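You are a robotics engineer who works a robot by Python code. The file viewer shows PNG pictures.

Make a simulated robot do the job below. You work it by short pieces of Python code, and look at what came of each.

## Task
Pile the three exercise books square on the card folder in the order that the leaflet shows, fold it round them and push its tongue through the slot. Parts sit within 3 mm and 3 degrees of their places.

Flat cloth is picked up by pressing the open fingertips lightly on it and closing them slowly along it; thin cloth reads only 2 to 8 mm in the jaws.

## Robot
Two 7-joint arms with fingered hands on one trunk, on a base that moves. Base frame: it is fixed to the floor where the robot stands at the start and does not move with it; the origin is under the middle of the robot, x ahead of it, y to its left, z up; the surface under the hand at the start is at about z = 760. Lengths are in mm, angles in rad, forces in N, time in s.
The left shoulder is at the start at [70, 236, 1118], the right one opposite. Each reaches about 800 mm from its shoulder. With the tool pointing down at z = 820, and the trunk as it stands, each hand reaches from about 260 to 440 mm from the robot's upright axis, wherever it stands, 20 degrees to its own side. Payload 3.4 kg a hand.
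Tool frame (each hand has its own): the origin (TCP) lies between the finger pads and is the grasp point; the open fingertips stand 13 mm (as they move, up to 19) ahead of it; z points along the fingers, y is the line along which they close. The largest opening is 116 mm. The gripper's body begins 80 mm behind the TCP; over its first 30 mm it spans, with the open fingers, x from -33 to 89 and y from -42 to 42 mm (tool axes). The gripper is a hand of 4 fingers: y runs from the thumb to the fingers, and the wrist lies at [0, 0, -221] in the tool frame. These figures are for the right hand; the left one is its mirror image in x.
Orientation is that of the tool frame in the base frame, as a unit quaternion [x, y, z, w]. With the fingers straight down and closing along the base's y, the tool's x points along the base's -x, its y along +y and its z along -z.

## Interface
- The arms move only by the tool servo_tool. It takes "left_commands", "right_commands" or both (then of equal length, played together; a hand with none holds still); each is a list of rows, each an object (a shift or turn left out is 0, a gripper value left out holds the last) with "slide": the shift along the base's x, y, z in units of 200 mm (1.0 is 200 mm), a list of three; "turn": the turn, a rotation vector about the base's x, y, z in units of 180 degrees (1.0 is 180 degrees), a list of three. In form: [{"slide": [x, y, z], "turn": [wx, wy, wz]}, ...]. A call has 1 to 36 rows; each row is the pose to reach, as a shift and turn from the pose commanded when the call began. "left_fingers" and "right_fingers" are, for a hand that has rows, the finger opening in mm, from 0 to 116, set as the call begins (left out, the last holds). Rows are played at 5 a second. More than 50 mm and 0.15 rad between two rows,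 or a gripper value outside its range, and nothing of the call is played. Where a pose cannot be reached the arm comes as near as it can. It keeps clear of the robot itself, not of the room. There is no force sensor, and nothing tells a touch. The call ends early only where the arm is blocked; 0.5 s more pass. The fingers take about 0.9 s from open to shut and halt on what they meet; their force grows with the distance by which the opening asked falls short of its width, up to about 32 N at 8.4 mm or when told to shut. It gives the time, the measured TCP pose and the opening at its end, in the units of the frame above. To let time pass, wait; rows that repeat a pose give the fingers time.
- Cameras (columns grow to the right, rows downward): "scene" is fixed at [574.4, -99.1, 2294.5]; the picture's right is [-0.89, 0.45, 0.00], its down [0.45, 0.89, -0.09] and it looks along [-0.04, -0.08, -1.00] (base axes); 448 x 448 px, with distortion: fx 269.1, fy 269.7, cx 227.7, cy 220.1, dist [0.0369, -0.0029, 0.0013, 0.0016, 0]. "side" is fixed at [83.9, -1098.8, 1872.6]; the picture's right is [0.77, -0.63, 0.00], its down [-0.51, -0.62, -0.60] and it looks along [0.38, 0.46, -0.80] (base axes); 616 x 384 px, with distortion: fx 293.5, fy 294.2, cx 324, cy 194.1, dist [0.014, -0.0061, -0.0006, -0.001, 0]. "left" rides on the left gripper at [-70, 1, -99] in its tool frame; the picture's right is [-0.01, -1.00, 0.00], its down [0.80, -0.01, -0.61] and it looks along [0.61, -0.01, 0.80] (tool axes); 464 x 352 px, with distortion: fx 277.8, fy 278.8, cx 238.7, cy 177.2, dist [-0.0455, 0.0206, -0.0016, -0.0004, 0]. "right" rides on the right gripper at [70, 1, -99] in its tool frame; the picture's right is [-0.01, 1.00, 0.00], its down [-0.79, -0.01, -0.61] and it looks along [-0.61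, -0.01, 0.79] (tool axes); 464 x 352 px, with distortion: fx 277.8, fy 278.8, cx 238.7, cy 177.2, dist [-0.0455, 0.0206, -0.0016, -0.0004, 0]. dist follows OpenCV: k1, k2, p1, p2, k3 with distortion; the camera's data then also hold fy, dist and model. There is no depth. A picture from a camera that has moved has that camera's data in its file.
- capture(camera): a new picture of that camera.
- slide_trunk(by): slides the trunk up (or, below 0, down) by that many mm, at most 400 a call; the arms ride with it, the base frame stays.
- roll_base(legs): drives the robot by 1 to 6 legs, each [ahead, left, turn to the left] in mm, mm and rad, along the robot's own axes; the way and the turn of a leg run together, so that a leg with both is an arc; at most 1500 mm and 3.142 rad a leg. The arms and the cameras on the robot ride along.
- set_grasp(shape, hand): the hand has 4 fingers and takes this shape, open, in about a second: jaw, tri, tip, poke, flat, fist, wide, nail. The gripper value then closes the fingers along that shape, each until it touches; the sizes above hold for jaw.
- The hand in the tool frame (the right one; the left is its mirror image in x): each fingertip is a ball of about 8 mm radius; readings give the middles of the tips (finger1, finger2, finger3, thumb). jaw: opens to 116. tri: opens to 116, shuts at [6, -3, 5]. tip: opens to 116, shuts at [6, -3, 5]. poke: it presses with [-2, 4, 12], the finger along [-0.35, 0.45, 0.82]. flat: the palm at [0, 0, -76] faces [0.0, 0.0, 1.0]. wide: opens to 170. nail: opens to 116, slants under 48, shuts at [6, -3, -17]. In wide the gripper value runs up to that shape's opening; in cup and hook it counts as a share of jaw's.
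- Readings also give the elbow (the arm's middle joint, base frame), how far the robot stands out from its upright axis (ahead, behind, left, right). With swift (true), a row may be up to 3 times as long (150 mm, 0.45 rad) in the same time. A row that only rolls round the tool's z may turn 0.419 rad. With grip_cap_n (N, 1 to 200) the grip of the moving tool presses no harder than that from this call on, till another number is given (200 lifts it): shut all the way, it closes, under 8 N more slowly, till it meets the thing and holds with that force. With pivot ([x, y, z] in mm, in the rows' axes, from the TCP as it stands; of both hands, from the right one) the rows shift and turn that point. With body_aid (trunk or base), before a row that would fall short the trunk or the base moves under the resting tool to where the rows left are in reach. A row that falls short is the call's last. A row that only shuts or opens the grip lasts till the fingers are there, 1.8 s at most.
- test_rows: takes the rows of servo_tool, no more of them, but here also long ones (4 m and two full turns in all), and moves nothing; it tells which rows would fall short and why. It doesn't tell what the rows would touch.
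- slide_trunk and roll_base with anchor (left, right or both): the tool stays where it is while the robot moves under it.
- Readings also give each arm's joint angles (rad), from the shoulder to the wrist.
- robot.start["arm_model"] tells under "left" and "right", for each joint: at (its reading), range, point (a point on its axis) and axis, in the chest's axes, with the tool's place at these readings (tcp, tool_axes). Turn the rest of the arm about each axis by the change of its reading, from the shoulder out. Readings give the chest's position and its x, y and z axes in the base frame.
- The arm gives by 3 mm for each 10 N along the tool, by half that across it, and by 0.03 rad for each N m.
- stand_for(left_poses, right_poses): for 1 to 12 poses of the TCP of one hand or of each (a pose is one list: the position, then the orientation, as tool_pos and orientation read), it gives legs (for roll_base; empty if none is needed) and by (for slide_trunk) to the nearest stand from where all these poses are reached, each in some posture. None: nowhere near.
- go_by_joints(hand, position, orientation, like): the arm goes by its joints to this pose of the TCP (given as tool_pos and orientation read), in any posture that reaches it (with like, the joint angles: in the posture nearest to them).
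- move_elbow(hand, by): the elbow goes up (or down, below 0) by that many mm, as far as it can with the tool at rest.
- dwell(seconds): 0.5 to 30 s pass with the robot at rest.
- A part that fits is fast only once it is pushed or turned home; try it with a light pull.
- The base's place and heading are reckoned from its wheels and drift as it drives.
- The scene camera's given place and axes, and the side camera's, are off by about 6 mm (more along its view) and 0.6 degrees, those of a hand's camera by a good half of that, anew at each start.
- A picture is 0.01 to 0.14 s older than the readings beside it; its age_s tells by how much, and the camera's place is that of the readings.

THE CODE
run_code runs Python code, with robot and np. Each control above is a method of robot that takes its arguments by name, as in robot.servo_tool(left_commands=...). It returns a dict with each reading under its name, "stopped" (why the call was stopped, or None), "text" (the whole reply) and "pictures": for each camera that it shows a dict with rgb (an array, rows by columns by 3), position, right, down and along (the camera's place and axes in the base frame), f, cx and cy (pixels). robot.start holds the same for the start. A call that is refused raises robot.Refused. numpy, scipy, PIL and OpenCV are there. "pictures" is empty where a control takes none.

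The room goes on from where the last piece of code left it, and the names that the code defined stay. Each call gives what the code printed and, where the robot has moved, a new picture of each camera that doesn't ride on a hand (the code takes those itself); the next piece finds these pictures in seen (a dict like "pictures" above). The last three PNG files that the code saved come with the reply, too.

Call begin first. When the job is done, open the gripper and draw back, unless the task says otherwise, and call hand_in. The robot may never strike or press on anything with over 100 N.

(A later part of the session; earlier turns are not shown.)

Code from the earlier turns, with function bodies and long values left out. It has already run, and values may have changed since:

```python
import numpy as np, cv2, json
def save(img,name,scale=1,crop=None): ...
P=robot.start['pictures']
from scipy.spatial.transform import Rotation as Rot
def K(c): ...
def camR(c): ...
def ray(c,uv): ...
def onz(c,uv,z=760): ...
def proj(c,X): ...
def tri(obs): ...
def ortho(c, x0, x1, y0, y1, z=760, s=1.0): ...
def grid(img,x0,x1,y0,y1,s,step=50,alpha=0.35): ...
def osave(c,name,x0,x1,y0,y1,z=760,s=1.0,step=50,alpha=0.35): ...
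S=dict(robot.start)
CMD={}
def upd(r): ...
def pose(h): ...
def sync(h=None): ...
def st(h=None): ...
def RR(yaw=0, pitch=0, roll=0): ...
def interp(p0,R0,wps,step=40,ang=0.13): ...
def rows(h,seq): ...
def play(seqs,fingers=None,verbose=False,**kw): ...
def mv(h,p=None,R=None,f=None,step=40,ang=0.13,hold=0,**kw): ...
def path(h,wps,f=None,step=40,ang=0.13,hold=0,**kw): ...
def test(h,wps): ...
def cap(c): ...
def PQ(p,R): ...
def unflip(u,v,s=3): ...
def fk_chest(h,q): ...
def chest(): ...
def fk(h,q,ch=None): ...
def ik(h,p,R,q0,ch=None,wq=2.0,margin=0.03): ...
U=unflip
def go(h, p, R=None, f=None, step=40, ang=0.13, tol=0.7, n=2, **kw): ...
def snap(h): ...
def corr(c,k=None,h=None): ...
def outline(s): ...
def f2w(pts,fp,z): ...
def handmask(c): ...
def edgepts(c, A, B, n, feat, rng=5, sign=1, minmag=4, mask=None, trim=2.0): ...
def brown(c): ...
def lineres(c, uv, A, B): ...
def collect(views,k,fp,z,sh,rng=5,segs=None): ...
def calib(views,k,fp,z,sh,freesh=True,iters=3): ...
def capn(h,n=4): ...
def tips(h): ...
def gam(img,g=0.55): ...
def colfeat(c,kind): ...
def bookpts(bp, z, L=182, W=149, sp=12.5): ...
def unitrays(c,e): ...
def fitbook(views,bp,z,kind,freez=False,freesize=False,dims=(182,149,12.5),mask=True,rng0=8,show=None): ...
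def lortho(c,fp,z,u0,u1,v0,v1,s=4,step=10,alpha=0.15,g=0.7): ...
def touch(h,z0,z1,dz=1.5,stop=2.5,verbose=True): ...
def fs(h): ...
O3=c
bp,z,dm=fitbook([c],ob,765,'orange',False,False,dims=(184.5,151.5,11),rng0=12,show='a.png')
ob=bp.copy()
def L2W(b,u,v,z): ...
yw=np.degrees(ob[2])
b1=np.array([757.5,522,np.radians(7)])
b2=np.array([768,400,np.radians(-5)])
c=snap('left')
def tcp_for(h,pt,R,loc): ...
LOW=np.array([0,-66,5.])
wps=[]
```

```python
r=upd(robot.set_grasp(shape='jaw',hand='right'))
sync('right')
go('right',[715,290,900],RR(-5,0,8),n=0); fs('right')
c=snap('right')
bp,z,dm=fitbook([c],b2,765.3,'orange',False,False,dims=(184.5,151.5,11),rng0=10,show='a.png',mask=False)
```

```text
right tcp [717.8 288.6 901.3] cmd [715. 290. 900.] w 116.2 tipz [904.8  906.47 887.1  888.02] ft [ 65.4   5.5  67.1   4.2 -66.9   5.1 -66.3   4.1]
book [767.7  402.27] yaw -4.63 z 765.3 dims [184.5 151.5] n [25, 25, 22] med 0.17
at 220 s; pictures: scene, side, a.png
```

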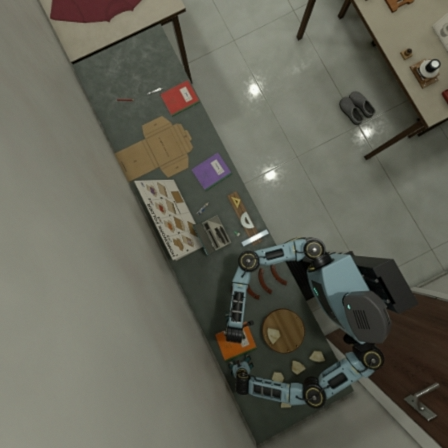

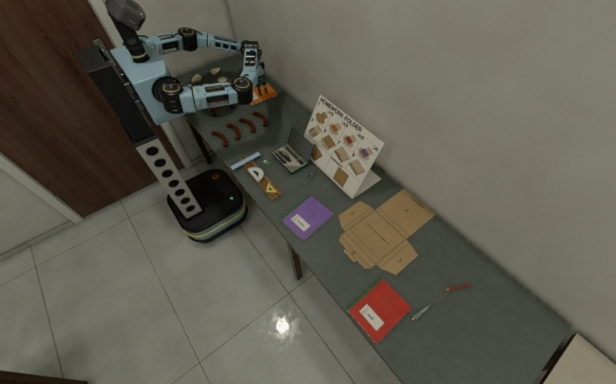

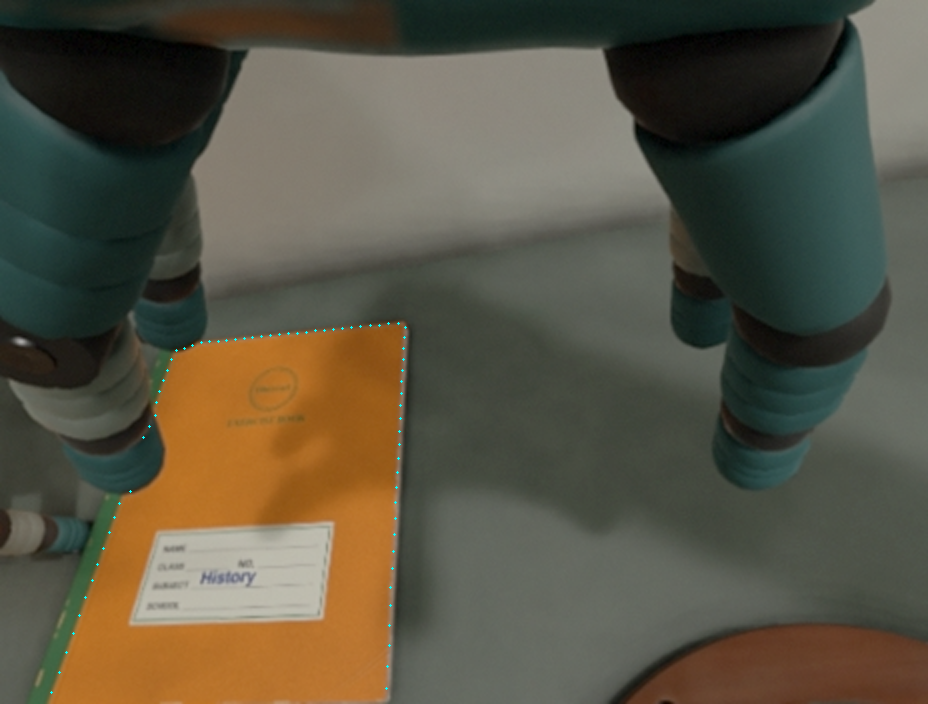

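```python
ob=bp.copy(); yw=np.degrees(ob[2])
def refine(h,n=3,verbose=True):
    p0,R0=CMD[h]; e=[];er=[]
    for i in range(n):
        d=np.array([0,0,0.4*(1 if i%2==0 else 0)]) if i<n-1 else np.zeros(3)
        mv(h,p0+d,R0,hold=1); p,R=pose(h); e.append(p-p0-d); er.append((R*R0.inv()).as_rotvec())
    e=np.array(e); er=np.mean(er,0)
    CMD[h]=(p0+e.mean(0),Rot.from_rotvec(er)*R0)
    if verbose: print('offset',e.mean(0),'sd',e.std(0),'rot',np.degrees(er))
def W2L(b,X):
    X=np.atleast_2d(X); c,s=np.cos(b[2]),np.sin(b[2]); d=X[:,:2]-b[:2]
    return np.c_[c*d[:,0]+s*d[:,1],-s*d[:,0]+c*d[:,1],X[:,2]]
def low(al,v,z,u=0):
    R=RR(yw,0,al); return tcp_for('right',L2W(ob,u,v,z),R,LOW),R
def rep():
    t=W2L(ob,tips('right')); l=W2L(ob,tips('left'))
    print('R low',t[2:,1:].ravel(),'up',t[:2,1:].mean(0),'ft',np.array(S['right_fingertips'])[2:,1:].ravel(),'err',pose('right')[0]-CMD['right'][0],'| L',l[1:3,1:].ravel())
mv('right',*low(8,-100,800),step=25,hold=2); refine('right')
mv('right',*low(8,-92,772),step=8,hold=1); rep()
mv('right',*low(8,-86,769),step=3,hold=1); rep()
mv('right',*low(8,-83,767),step=3,hold=1); rep()
def both(name='a.png',s=2,g=0.7):
    a=snap('left'); b=snap('right')
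    save(gam(np.hstack([a['rgb'][::-1,::-1],b['rgb'][::-1,::-1]]),g),name,s); return a,b
a,b=both()
```

```text
offset [ 1.95 -1.64  0.33] sd [0.   0.   0.19] rot [-0.01 -0.19  0.17]
R low [-92.76 774.14 -92.17 775.2 ] up [ 39.16 792.72] ft [-66.9   5.1 -66.3   4.1] err [-0.9   0.28  2.26] | L [ 80.5  768.95  80.59 768.87]
R low [-87.48 771.04 -86.89 772.1 ] up [ 44.43 789.62] ft [-66.9   5.1 -66.3   4.1] err [-1.48 -0.4   2.16] | L [ 80.79 768.85  80.88 768.77]
R low [-87.59 770.84 -87.   771.9 ] up [ 44.32 789.42] ft [-66.9   5.1 -66.3   4.1] err [-1.82 -3.49  3.96] | L [ 80.7  768.95  80.79 768.87]
at 229 s; pictures: scene, side, a.png
```

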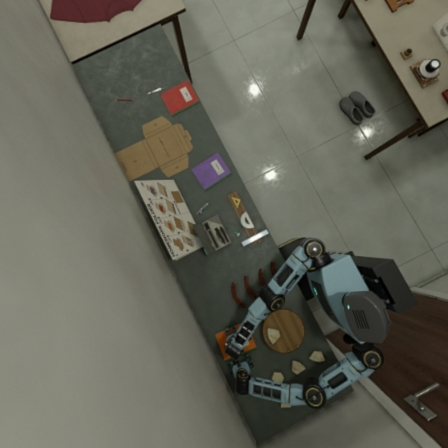

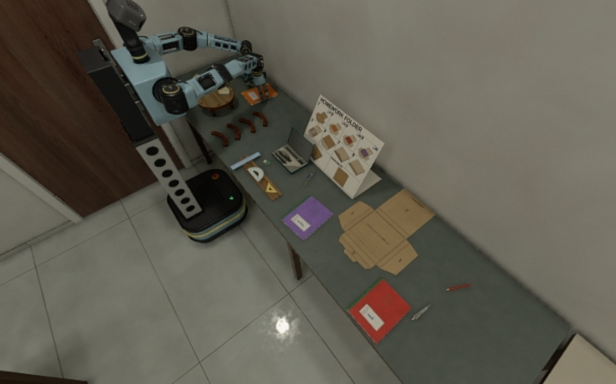

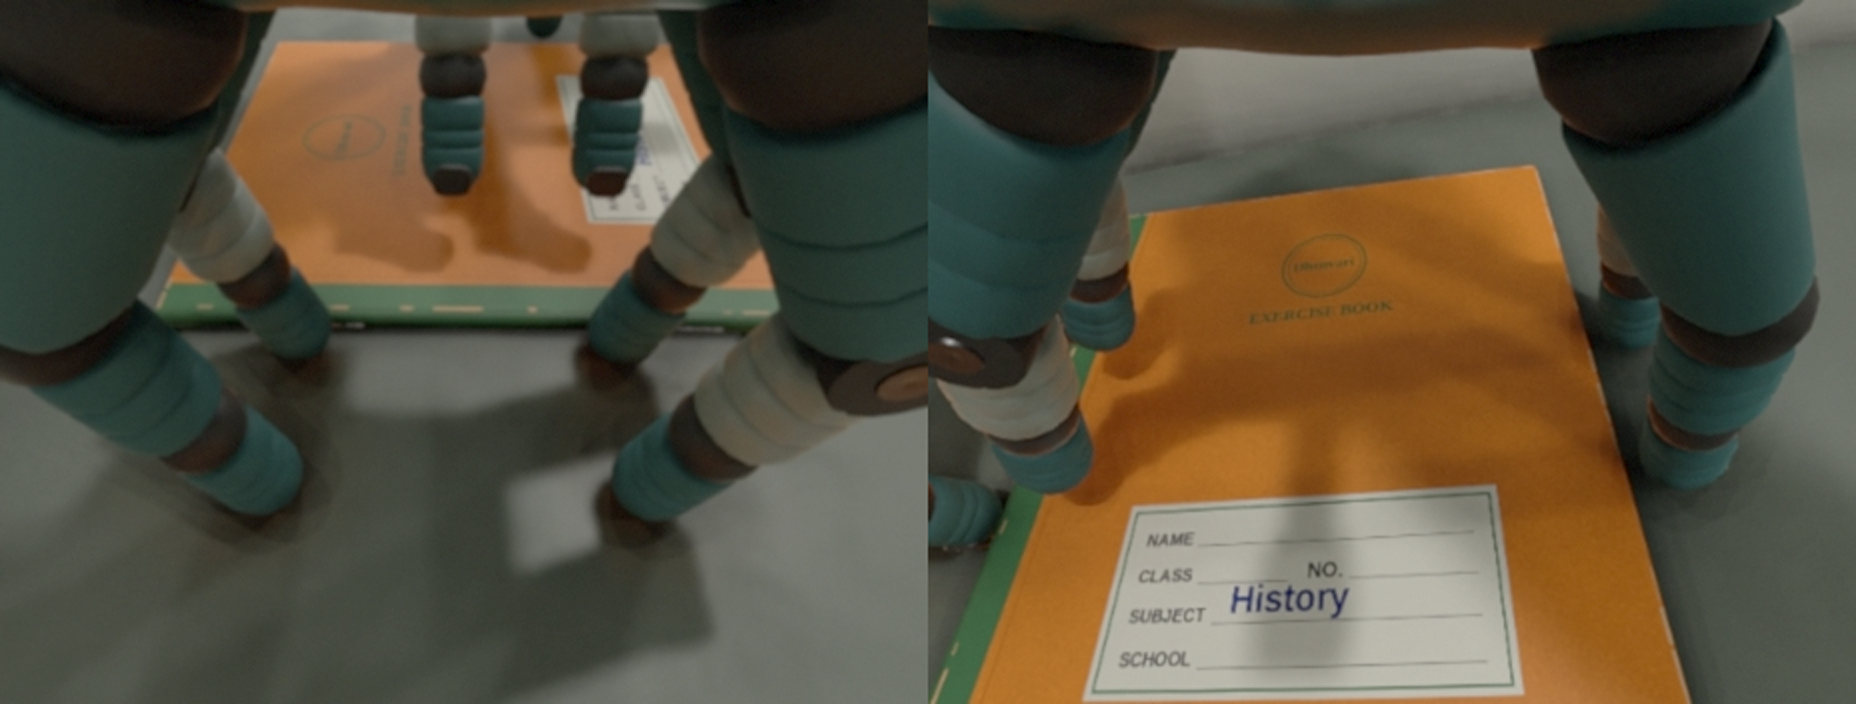

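```python
print(S['text']); st()
```

```text
time: 228.8
left_tool_pos: [790.4, 500.7, 774.3]
left_orientation: [-0.677, 0.736, -0.003, -0.003]
left_gripper_width: 60.0
left_shape: jaw
left_fingertips: [[-19.5, 37.3, 4.2], [19.3, 37.8, 5.5], [19.0, -38.1, 5.6], [-18.4, -38.2, 3.6]]
left_joint angles: [1.442, 0.332, -1.806, 0.855, -1.475, 1.276, 0.445]
left_elbow: [521.5, 625.2, 1083.4]
right_tool_pos: [764.4, 380.5, 785.1]
right_orientation: [0.042, 0.997, 0.069, 0.003]
right_gripper_width: 116.2
right_shape: jaw
right_fingertips: [[18.8, 65.4, 5.5], [-19.1, 67.1, 4.2], [-19.1, -66.9, 5.1], [18.7, -66.3, 4.1]]
right_joint angles: [1.468, -0.361, -2.354, 0.298, 2.389, -1.19, -0.941]
right_elbow: [498.9, 205.1, 1075.7]
right hand out of reach, approached as far as the arm can: row 1 (row 1: the arm is stretched; short by 4.0 mm and 0.0 rad)
right joints allow a turn about the tool's z of: [0.873, -2.094]
trunk travel left (down, up): [-633.0, 307.0]
robot x, y, heading: [184.0, 324.9, -0.003]
stands out: [674.0, 263.0, 370.0, 303.0]
chest position: [189.4, 327.8, 1123.6]
chest axes: [[1.0, -0.005, -0.0037], [0.005, 1.0, -0.0009], [0.0038, 0.0009, 1.0]]
left [790.4 500.7 774.3] x [-0.08 -1.    0.01] y [-1.    0.08 -0.  ] z [-0.   -0.01 -1.  ] w 60.0 q [ 1.44  0.33 -1.81  0.85 -1.48  1.28  0.45] el [ 521.5  625.2 1083.4]
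right [764.4 380.5 785.1] x [-1.    0.08 -0.  ] y [0.08 0.99 0.14] z [ 0.01  0.14 -0.99] w 116.2 q [ 1.47 -0.36 -2.35  0.3   2.39 -1.19 -0.94] el [ 498.9  205.1 1075.7]
t 228.8 base [184.0, 324.9, -0.003] chest [189.4, 327.8, 1123.6] out [674.0, 263.0, 370.0, 303.0]
at 229 s; pictures: none, as the robot has not moved
```

```python
sync('right')
mv('right',*low(8,-100,800),step=20,hold=1)
pl,Rl=CMD['left']
mv('left',L2W(ob,14,112,790),step=10,hold=1)
r=upd(robot.roll_base(legs=[[35,100,0]],anchor='both')); print(r['text'][-900:]); sync(); st()
a,b=both()
```

```text
512.9, 791.1]
left_orientation: [-0.678, 0.735, -0.002, -0.002]
left_gripper_width: 60.0
left_shape: jaw
left_fingertips: [[-19.5, 37.3, 4.2], [19.3, 37.8, 5.5], [19.0, -38.1, 5.6], [-18.4, -38.2, 3.6]]
left_joint angles: [1.492, 0.262, -1.806, 1.061, -1.51, 1.304, 0.723]
left_elbow: [563.9, 706.5, 1091.1]
right_tool_pos: [763.1, 366.8, 813.7]
right_orientation: [0.041, 0.997, 0.069, 0.002]
right_gripper_width: 116.2
right_shape: jaw
right_fingertips: [[18.8, 65.4, 5.5], [-19.1, 67.1, 4.2], [-19.1, -66.9, 5.1], [18.7, -66.3, 4.1]]
right_joint angles: [1.855, 0.202, -2.314, 1.283, 2.206, -0.932, -0.726]
right_elbow: [559.2, 155.1, 1179.5]
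trunk travel left (down, up): [-625.0, 315.0]
robot x, y, heading: [217.3, 428.6, -0.005]
stands out: [638.0, 263.0, 353.0, 347.0]
chest position: [225.1, 427.2, 1119.0]
chest axes: [[1.0, -0.0037, -0.0035], [0.0037, 1.0, 0.0002], [0.0035, -0.0002, 1.0]]
left [789.7 512.9 791.1] x [-0.08 -1.    0.01] y [-1.    0.08 -0.  ] z [-0.   -0.01 -1.  ] w 60.0 q [ 1.49  0.26 -1.81  1.06 -1.51  1.3   0.72] el [ 563.9  706.5 1091.1]
right [763.1 366.8 813.7] x [-1.    0.08  0.  ] y [0.08 0.99 0.14] z [ 0.01  0.14 -0.99] w 116.2 q [ 1.85  0.2  -2.31  1.28  2.21 -0.93 -0.73] el [ 559.2  155.1 1179.5]
t 234.0 base [217.3, 428.6, -0.005] chest [225.1, 427.2, 1119.0] out [638.0, 263.0, 353.0, 347.0]
at 234 s; pictures: scene, side, a.png
```

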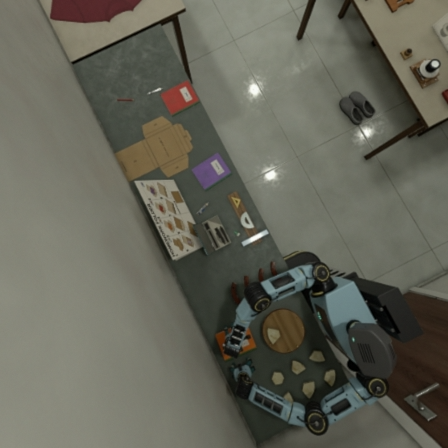

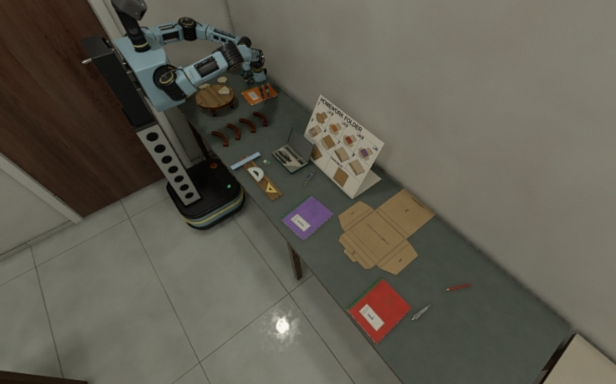

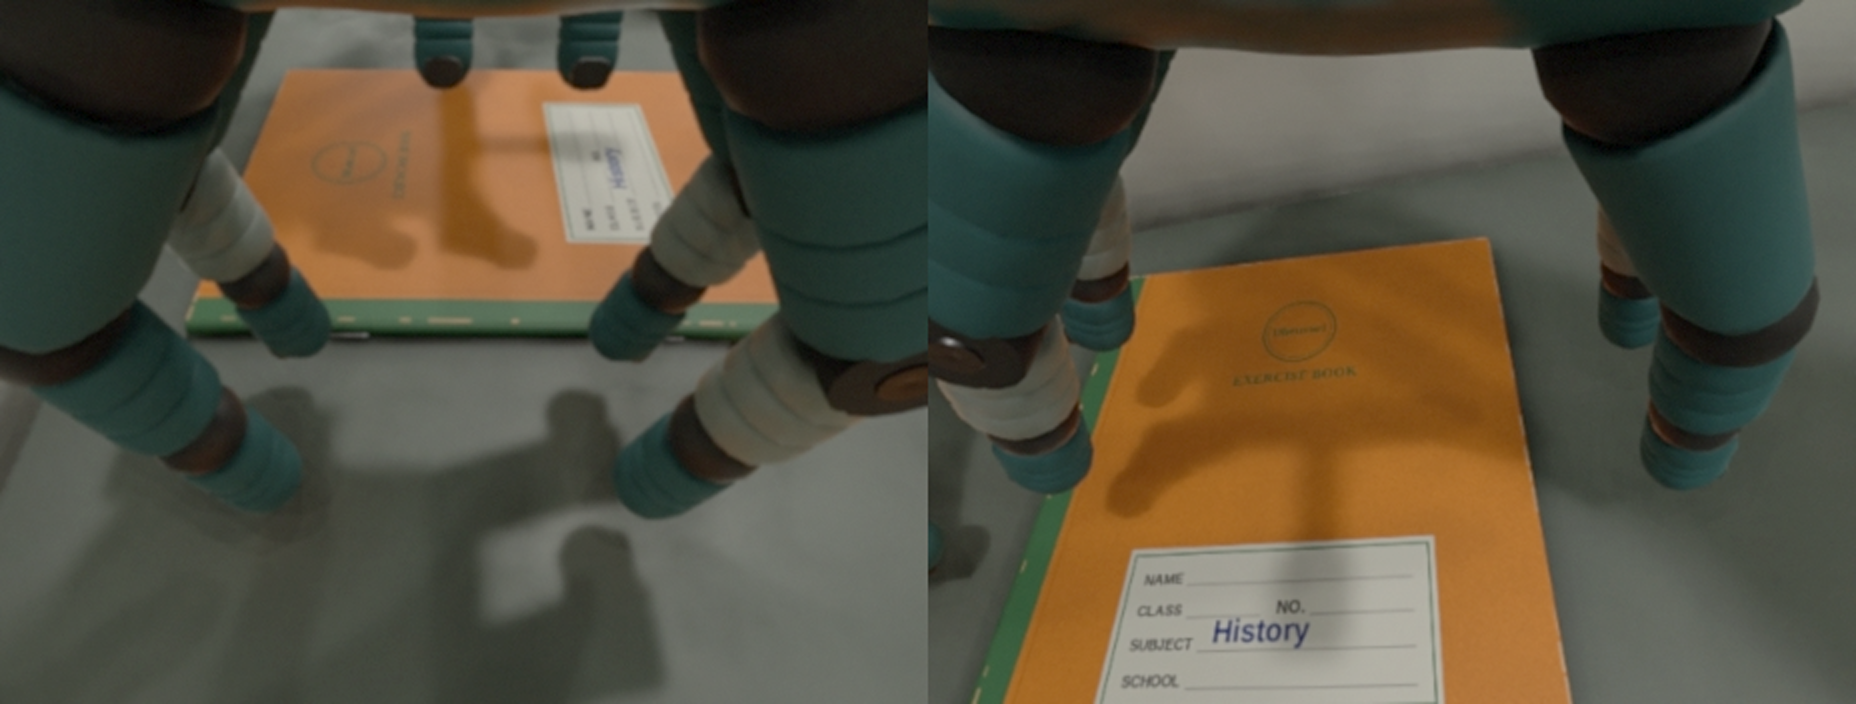

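```python
bp,z,dm=fitbook([b],ob,765.3,'orange',False,False,dims=(184.5,151.5,11),rng0=8,mask=False)
bpl,z,dm=fitbook([a],ob,765.3,'orange',False,False,dims=(184.5,151.5,11),rng0=8,mask=False)
ob=bp.copy(); yw=np.degrees(ob[2])
mv('left',L2W(ob,8,106,778),RR(90+yw,0),step=8,hold=1); refine('left')
mv('left',L2W(ob,8,101,773.7),RR(90+yw,0),step=3,hold=1); rep()
mv('right',*low(8,-95,780),step=15,hold=2); refine('right')
mv('right',*low(8,-87,770),step=5,hold=1); rep()
mv('right',*low(8,-84,768),step=3,hold=1); rep()
mv('right',*low(8,-83,765.5),step=3,hold=1); rep()
a,b=both()
```

```text
book [767.93 402.17] yaw -4.69 z 765.3 dims [184.5 151.5] n [25, 21, 20] med 0.16
book [768.24 399.69] yaw -4.77 z 765.3 dims [184.5 151.5] n [17, 21, 11, 16] med 0.52
offset [0.5  1.17 0.67] sd [0.19 0.05 0.34] rot [ 0.11 -0.06  0.07]
R low [-101.02  799.41 -100.56  800.54] up [ 30.83 818.02] ft [-66.9   5.1 -66.3   4.1] err [-0.1  0.2  0. ] | L [ 81.4  767.82  81.8  767.82]
offset [1.25 0.83 0.53] sd [0.57 0.17 0.42] rot [-0.08  0.1  -0.01]
R low [-88.32 770.41 -87.85 771.54] up [ 43.53 789.02] ft [-66.9   5.1 -66.3   4.1] err [ 1.1  -0.51  0.56] | L [ 81.02 768.82  81.71 767.62]
R low [-83.95 767.91 -83.48 769.04] up [ 47.9  786.52] ft [-66.9   5.1 -66.3   4.1] err [0.65 0.9  0.06] | L [ 80.91 768.74  81.82 767.65]
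R low [-84.21 767.28 -82.84 766.87] up [ 47.94 784.4 ] ft [-67.    3.9 -65.7   4.4] err [ 0.97 -0.09  0.56] | L [ 80.98 769.25  81.68 767.94]
at 246 s; pictures: scene, side, a.png
```

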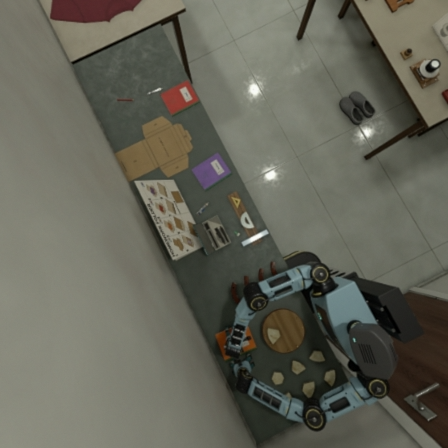

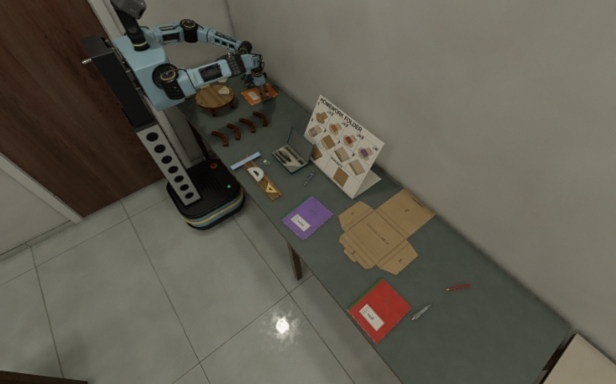

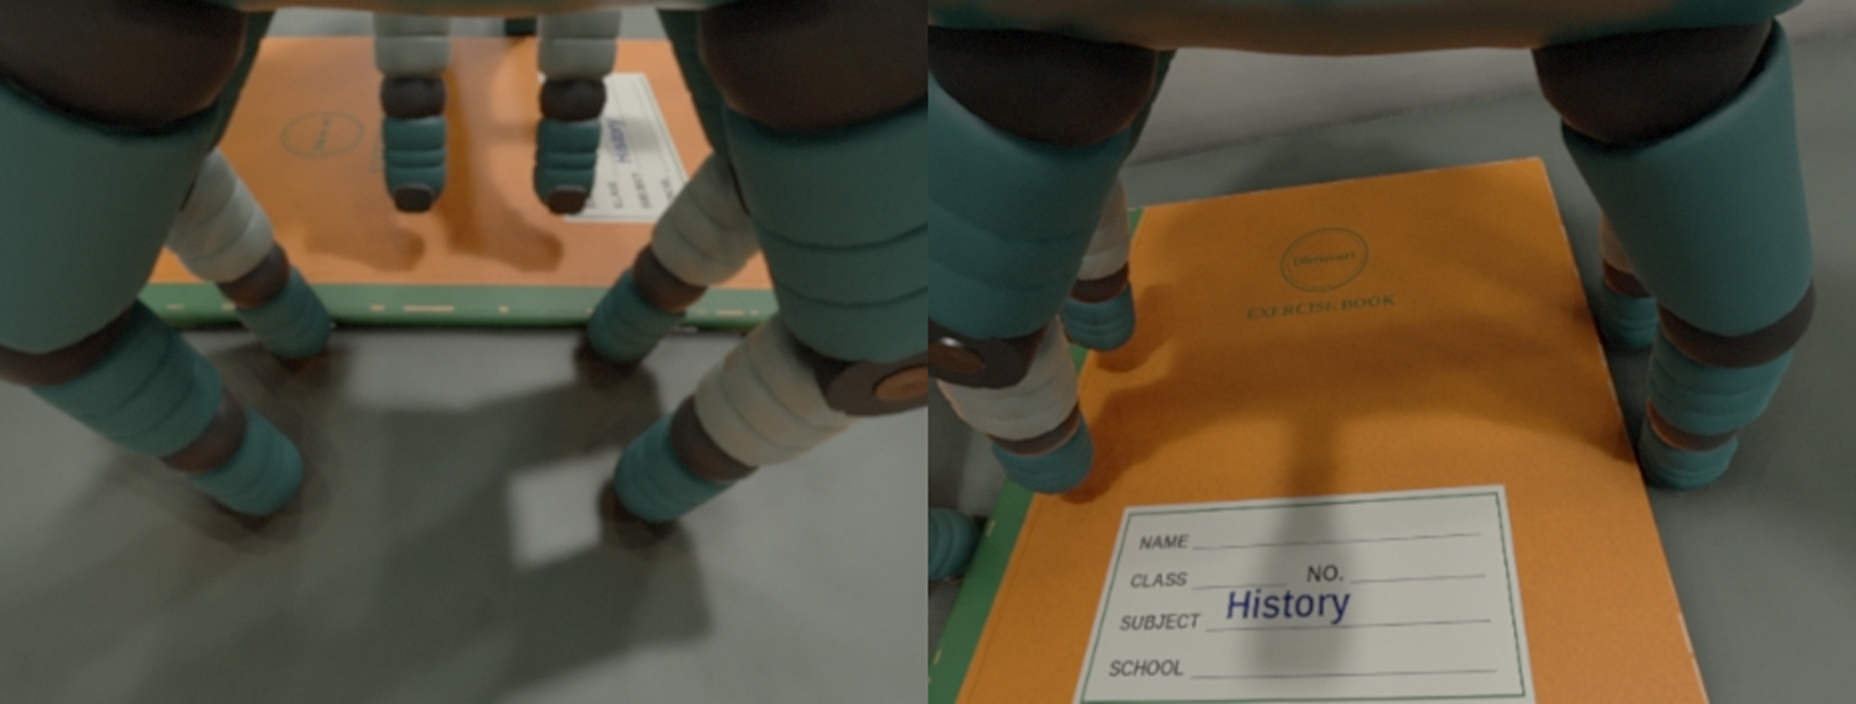

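```python
mv('right',*low(8,-81,764.5),step=3,hold=1); rep()
mv('right',*low(8,-78,764.5),step=3,hold=1); rep()
mv('right',*low(8,-75,764.5),step=3,hold=1); rep()
a,b=both('a.png')
path('right',[low(12,-75,768),low(20,-75,774),low(28,-74.5,780)],step=4,ang=0.05,hold=1); rep()
a,b=both('b.png')
```

```text
R low [-81.64 766.48 -82.33 767.77] up [ 49.29 783.93] ft [-65.8   4.9 -66.4   3.5] err [ 1.31 -0.79  1.36] | L [ 80.89 768.61  81.58 767.63]
R low [-81.   767.56 -80.68 767.37] up [ 50.94 783.53] ft [-66.6   3.3 -66.4   3.5] err [ 0.46 -2.08  0.96] | L [ 81.2  768.82  81.68 767.62]
R low [-78.99 767.56 -78.67 767.37] up [ 52.95 783.53] ft [-66.6   3.3 -66.4   3.5] err [ 0.42 -3.07  0.96] | L [ 82.1  769.43  82.09 768.52]
R low [-73.43 780.05 -74.19 780.37] up [ 43.01 842.31] ft [-65.8   4.6 -66.3   3.8] err [ 0.09  0.94 -0.2 ] | L [ 80.95 769.34  80.75 769.53]
at 252 s; pictures: scene, side, a.png, b.png
```

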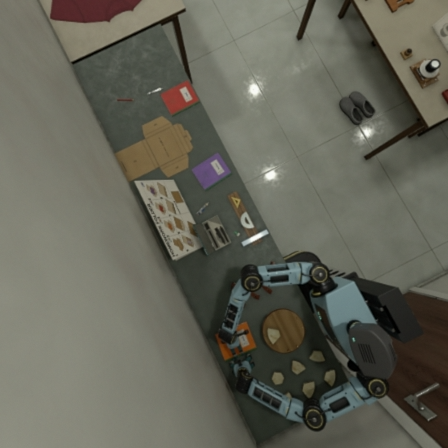

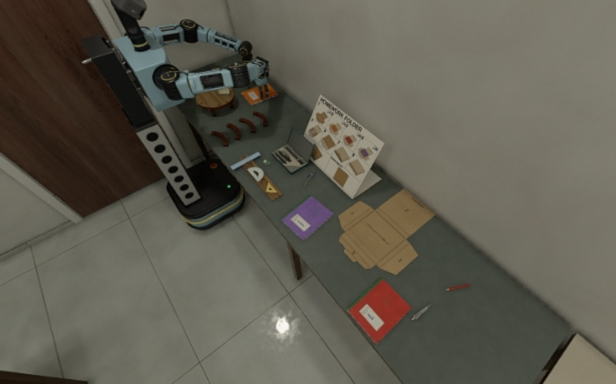

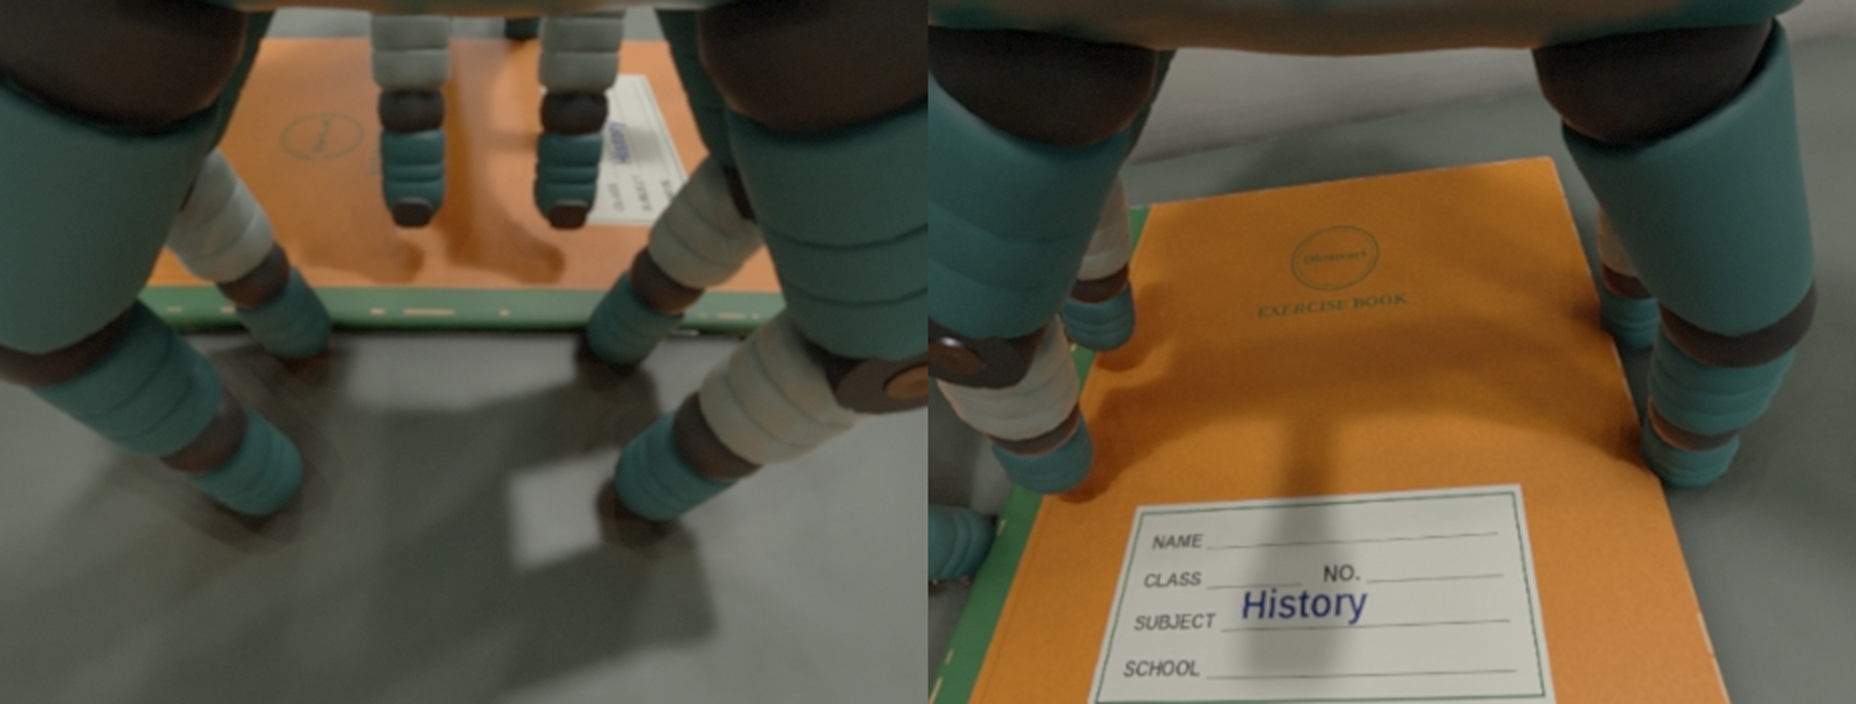

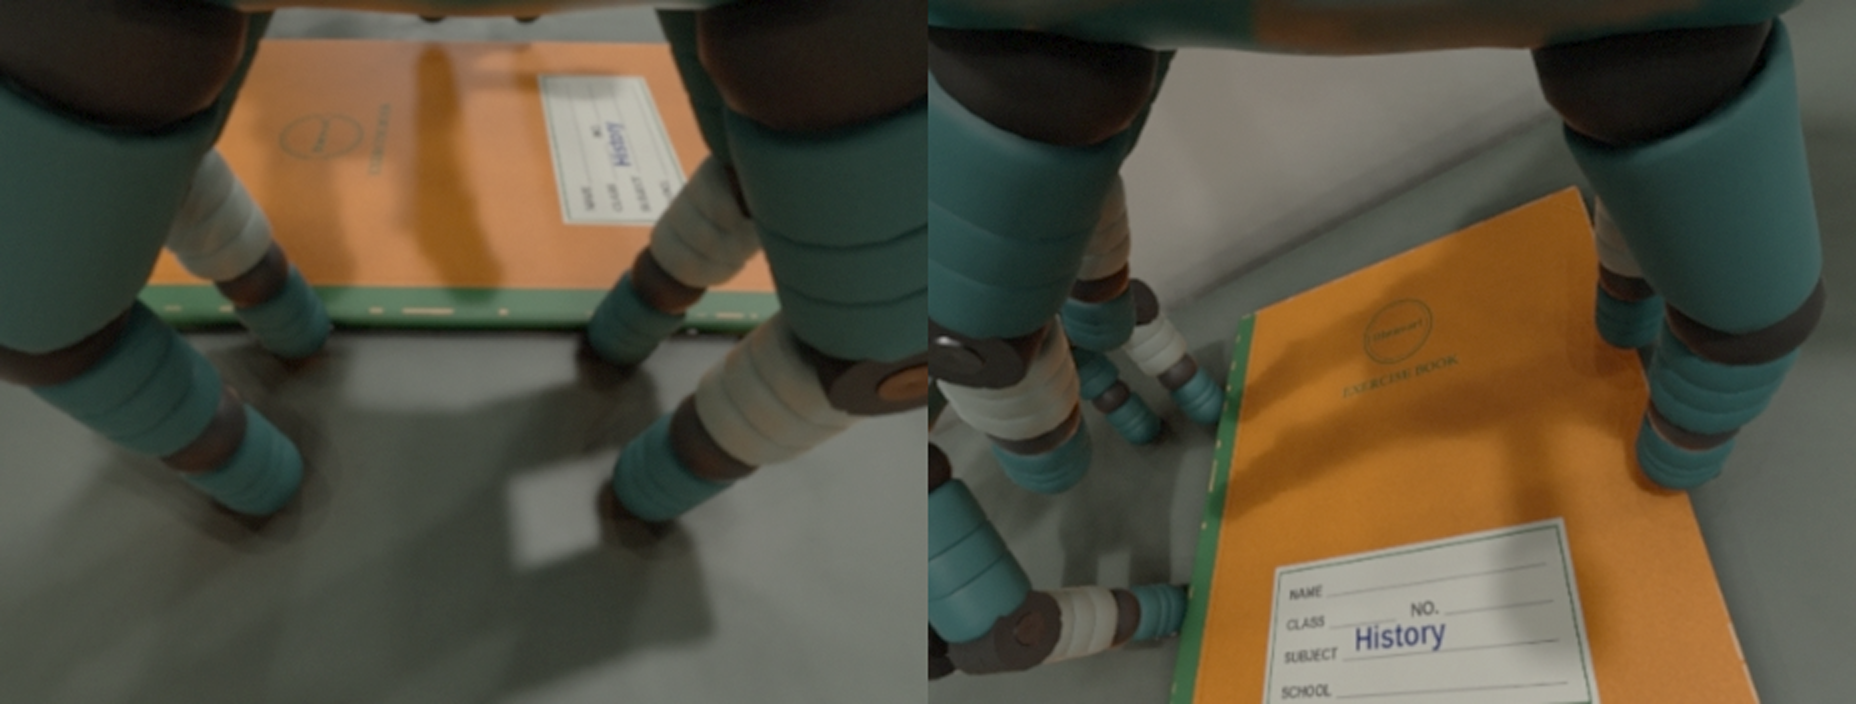

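```python
mv('right',*low(15,-130,880),step=25,hold=1)
mv('left',L2W(ob,8,110,850),step=20,hold=1)
X,e=tri([(P['scene'],(283.3,330.8)),(P['side'],(215.5,96))]); print('stool top',X,e)
print(onz(P['scene'],[(262,331),(305,331),(283,309),(283,353)],X[2]))
test('right',[([720,200,950],RR(0,0)),([800,180,930],RR(90,-20,0))])
go('right',[760,200,950],RR(0,0),n=0)
c=capn('right'); W1=c; save(gam(c['rgb'][::-1,::-1],0.6),'a.png',3)
st()
```

```text
stool top [521.92 427.12 849.34] [array([-0.7,  0. ]), array([-0.7,  0. ])]
[[617.37 381.06 849.34]
 [419.16 478.62 849.34]
 [468.97 332.3  849.34]
 [570.98 523.5  849.34]]
every row is in reach
right fingertips at the last pose, as now bent (base frame): [[735.0, 160.0, 932.0], [734.0, 197.0, 920.0], [867.0, 196.0, 919.0], [867.0, 161.0, 933.0]]
left [785.8 510.7 849.5] x [-0.08 -1.    0.01] y [-1.    0.08  0.  ] z [-0.   -0.01 -1.  ] w 59.6 q [ 1.58  0.3  -1.76  1.16 -1.48  1.4   0.76] el [ 560.4  715.8 1119.3]
right [761.7 200.6 950.7] x [-1.  0.  0.] y [0. 1. 0.] z [-0.  0. -1.] w 114.9 q [ 2.06  0.66 -2.13  1.44  1.99 -1.39 -0.93] el [ 502.8   44.  1216. ]
t 256.3 base [217.2, 428.5, -0.005] chest [225.0, 427.7, 1122.0] out [631.0, 263.0, 362.0, 461.0]
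at 256 s; pictures: scene, side, a.png
```

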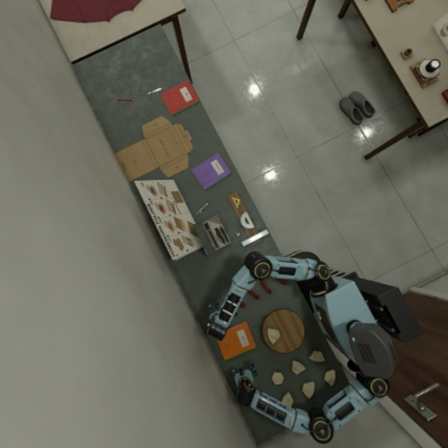

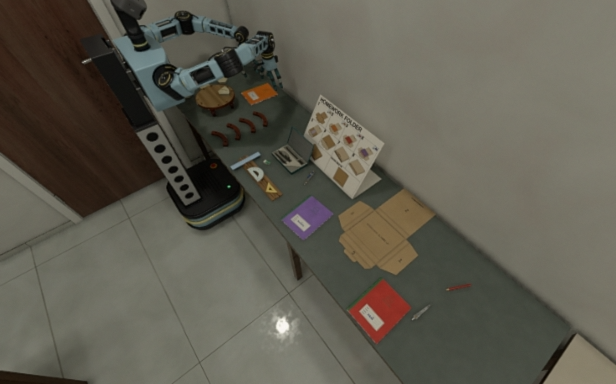

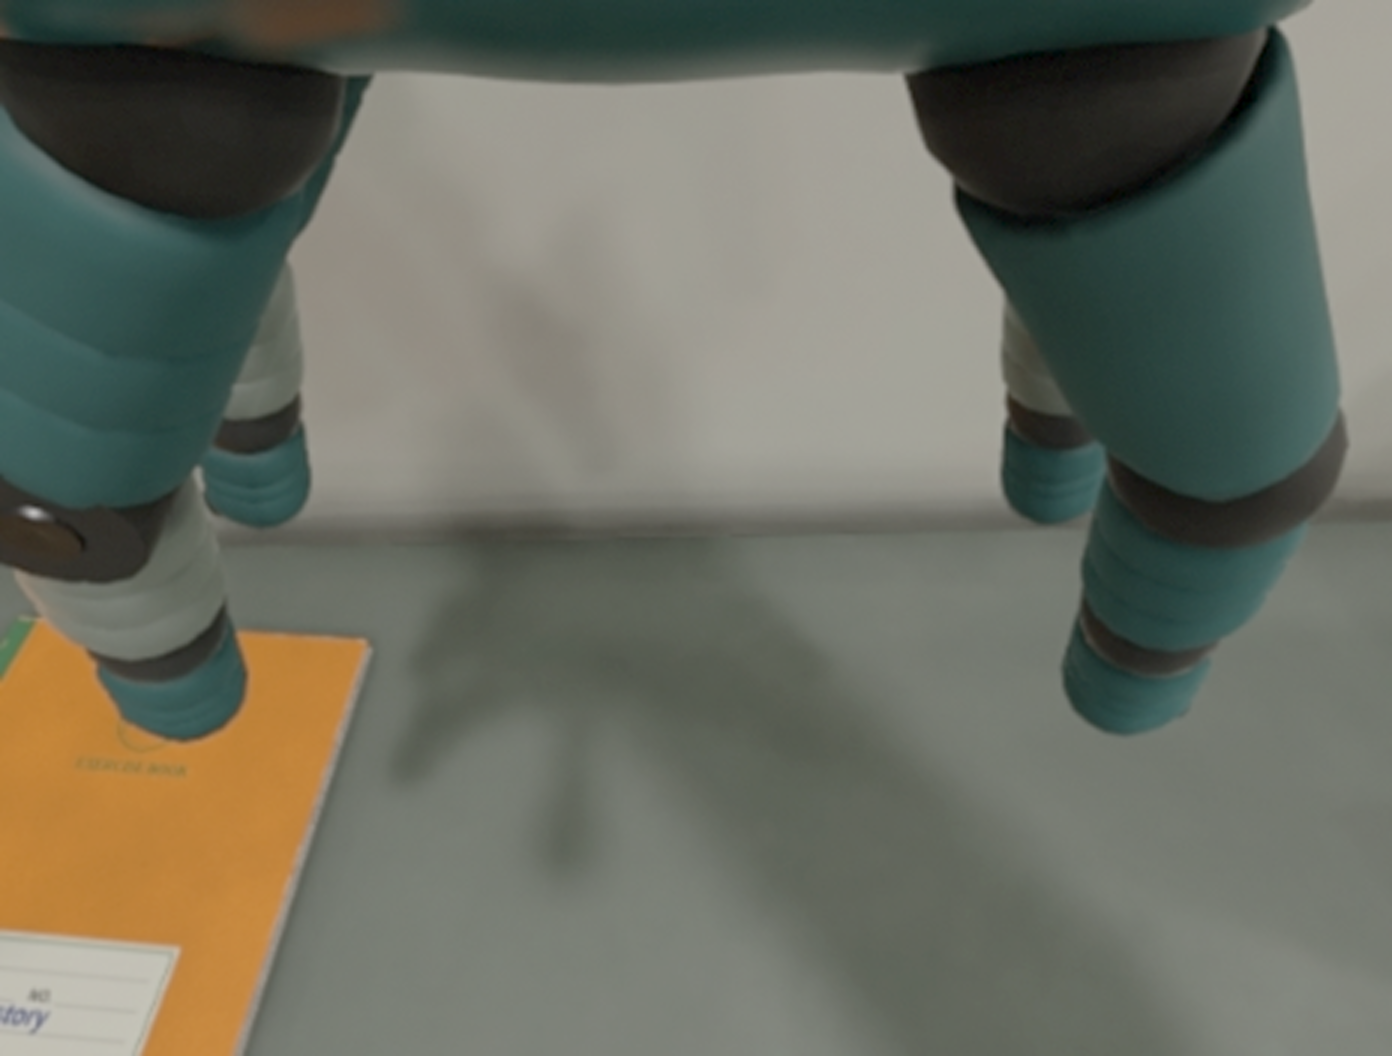

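```python
print(onz(corr(W1),[U(400,543),U(900,532)],759.7))
sync('right')
mv('right',[800,150,900],RR(0,40),f=10,hold=2)
mv('right',[875,150,830],RR(0,65),step=20,hold=2); refine('right'); print(tips('right'))
e0=None
for xx in np.arange(886,950,2.5):
    mv('right',[xx,150,830],RR(0,65),step=5,hold=1)
    t=tips('right'); e=t[:,0].max()-xx
    e0=e if e0 is None else e0
    print(xx,t[:,0],round(e,1),pose('right')[0]-CMD['right'][0])
    if e<e0-2.2 or 'short' in S['text']: break
mv('right',[870,150,840],RR(0,65),step=15,hold=1)
```

```text
[[903.76 318.65 759.7 ]
 [907.18 100.03 759.7 ]]
offset [-2.03 -0.53 -0.93] sd [0.61 0.05 0.19] rot [-0.03 -0.25  0.25]
[[869.64 161.77 810.42]
 [885.56 162.26 844.7 ]
 [885.55 136.36 844.44]
 [870.11 136.58 810.49]]
886.0 [883.87 899.94 899.7  884.12] 13.9 [ 1.6  0.8 -0.5]
888.5 [886.17 902.24 902.   886.42] 13.7 [1.4 1.  0.4]
891.0 [887.87 903.94 903.7  888.12] 12.9 [0.6 0.1 0.3]
893.5 [891.17 907.24 907.   891.42] 13.7 [1.4 0.4 0.4]
896.0 [893.37 909.44 909.2  893.62] 13.4 [1.1 1.2 0.2]
898.5 [893.87 909.94 909.7  894.12] 11.4 [-0.9  0.5  0.8]
at 268 s; pictures: scene, side
```

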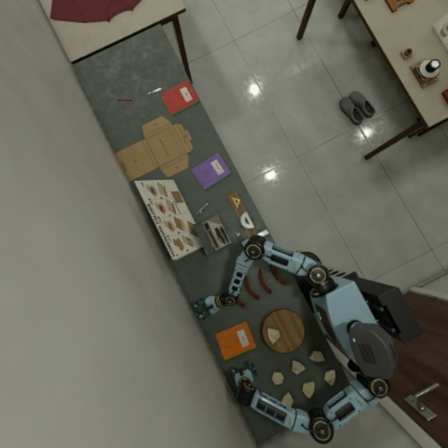

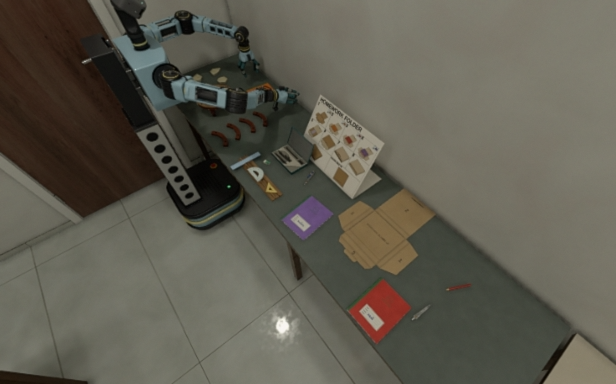

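```python
mv('right',[720,120,920],RR(0,0),f=116,hold=1)
r=upd(robot.set_grasp(shape='wide',hand='left')); sync('left')
go('left',[730,400,920],RR(176,0),n=0); fs('left')
c=snap('left')
bp,z,dm=fitbook([c],ob,765.3,'orange',False,False,dims=(184.5,151.5,11),rng0=10)
ob=bp.copy(); yw=np.degrees(ob[2])
mv('left',[ob[0],ob[1],790],RR(180+yw,0),step=25,hold=2); refine('left'); fs('left')
mv('left',[ob[0],ob[1],762.5],RR(180+yw,0),step=8,hold=1); fs('left')
mv('left',f=153,hold=5); fs('left')
mv('left',[ob[0],ob[1],762.5],RR(150+yw,0),ang=0.06,hold=1); fs('left')
c=snap('left'); save(gam(c['rgb'][::-1,::-1],0.7),'a.png',2)
```

```text
left tcp [730.1 401.5 918.1] cmd [730. 400. 920.] w 169.7 tipz [931.18 931.05 932.52 932.85] ft [ 93.3 -13.5  94.2 -13.3 -94.7 -14.  -95.3 -14.4]
book [769.63 403.08] yaw -4.78 z 765.3 dims [184.5 151.5] n [25, 23, 24] med 0.47
offset [ 1.2  -0.35 -1.17] sd [0.25 0.38 0.26] rot [ 0.23  0.1  -0.26]
left tcp [770.9 403.  788.7] cmd [770.83 402.73 788.83] w 169.7 tipz [801.88 801.59 803.03 803.51] ft [ 93.3 -13.5  94.2 -13.3 -94.7 -14.  -95.3 -14.4]
left tcp [770.  404.6 763.1] cmd [769.63 403.08 762.5 ] w 169.7 tipz [776.14 776.08 777.56 777.82] ft [ 93.3 -13.5  94.2 -13.3 -94.7 -14.  -95.3 -14.4]
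left tcp [769.5 404.2 763.2] cmd [769.63 403.08 762.5 ] w 151.5 tipz [769.34 769.49 770.26 769.7 ] ft [ 86.   -6.4  84.7  -6.4 -83.7  -6.8 -82.8  -6.4]
left tcp [769.8 404.5 764.4] cmd [769.63 403.08 762.5 ] w 150.8 tipz [771.41 770.79 771.29 770.81] ft [ 85.   -7.1  84.7  -6.4 -83.7  -6.8 -82.8  -6.4]
at 284 s; pictures: scene, side, a.png
```

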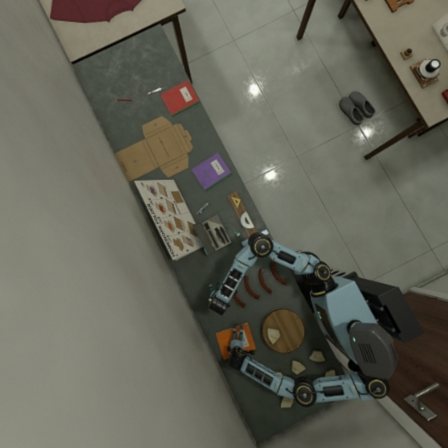

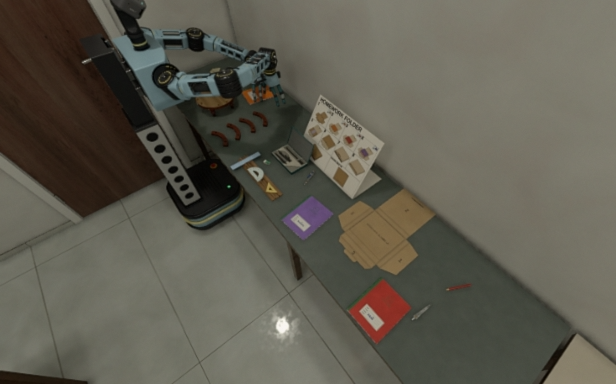

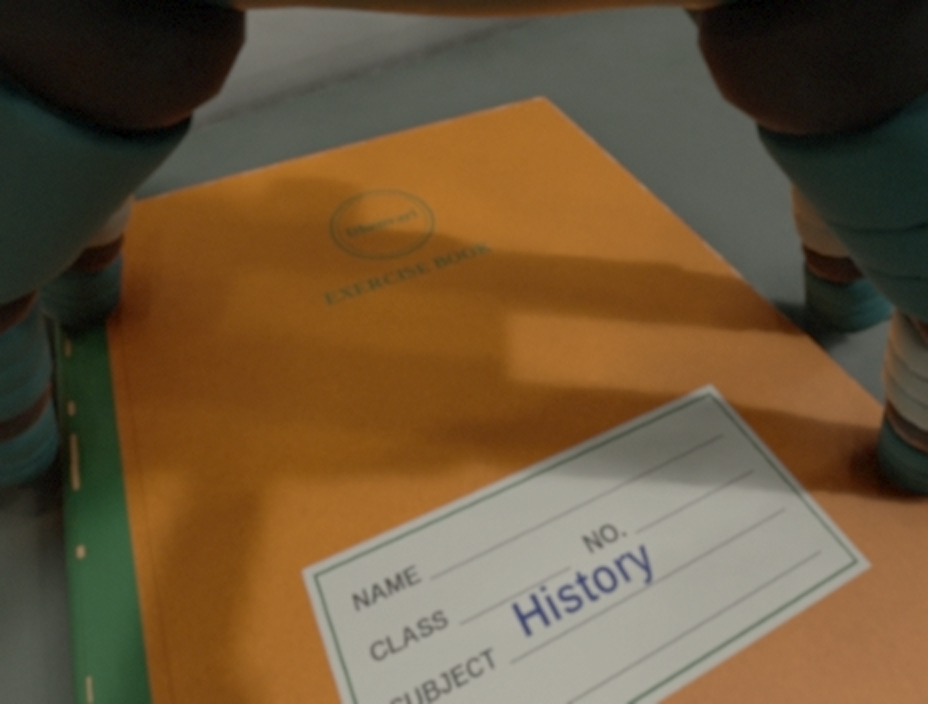

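```python
mv('left',[ob[0],ob[1],800],step=10,hold=0)
r=upd(robot.set_grasp(shape='jaw',hand='left'))
mv('left',[730,420,920],RR(180,0),hold=2)
def plane_view(c,O,A,B,a0,a1,b0,b1,s=8,step=10,g=0.55,alpha=0.25):
    # picture rows: A from a1 (top) to a0; columns: B from b1 (left) to b0
    us=np.arange(a1,a0,-1/s); vs=np.arange(b1,b0,-1/s)
    Uu,Vv=np.meshgrid(us,vs,indexing='ij')
    pts=np.array(O)+np.outer(Uu.ravel(),A)+np.outer(Vv.ravel(),B)
    uv=proj(c,pts).reshape(Uu.shape+(2,)).astype(np.float32)
    dep=((pts-np.array(c['position']))@camR(c))
    bad=(dep[:,2]<1)|(np.hypot(dep[:,0],dep[:,1])>1.6*dep[:,2]); uv[bad.reshape(Uu.shape)]=-100
    im=gam(cv2.remap(c['rgb'],uv[...,0],uv[...,1],cv2.INTER_CUBIC),g)
    return grid(im,a0,a1,b0,b1,s,step,alpha) if step else im
c=capn('left'); O5=c
bp,z,dm=fitbook([c],ob-np.array([0,0,0.07]),765.3,'orange',False,False,dims=(184.5,151.5,11),rng0=14,mask=False,show='b.png')
# left camera looks along y at the right hand turned crosswise
mv('right',[640,230,930],RR(90,0),hold=2)
mv('left',[640,360,935],RR(90,-45),hold=2,step=30); 
r=upd(robot.set_grasp(shape='wide',hand='left'))
c=capn('left'); p,R=pose('right'); M=R.as_matrix()
im=plane_view(corr(c),p-19*M[:,0],-M[:,2],M[:,1],-25,85,-95,95,8)
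save(im,'a.png'); print(S['right_fingertips'])
```

```text
book [769.16 403.52] yaw -8.62 z 765.3 dims [184.5 151.5] n [25, 22, 25] med 0.24
[[19.9, 66.3, 4.3], [-19.0, 66.3, 3.7], [-19.1, -65.9, 4.7], [18.3, -65.9, 4.9]]
at 296 s; pictures: scene, side, b.png, a.png
```

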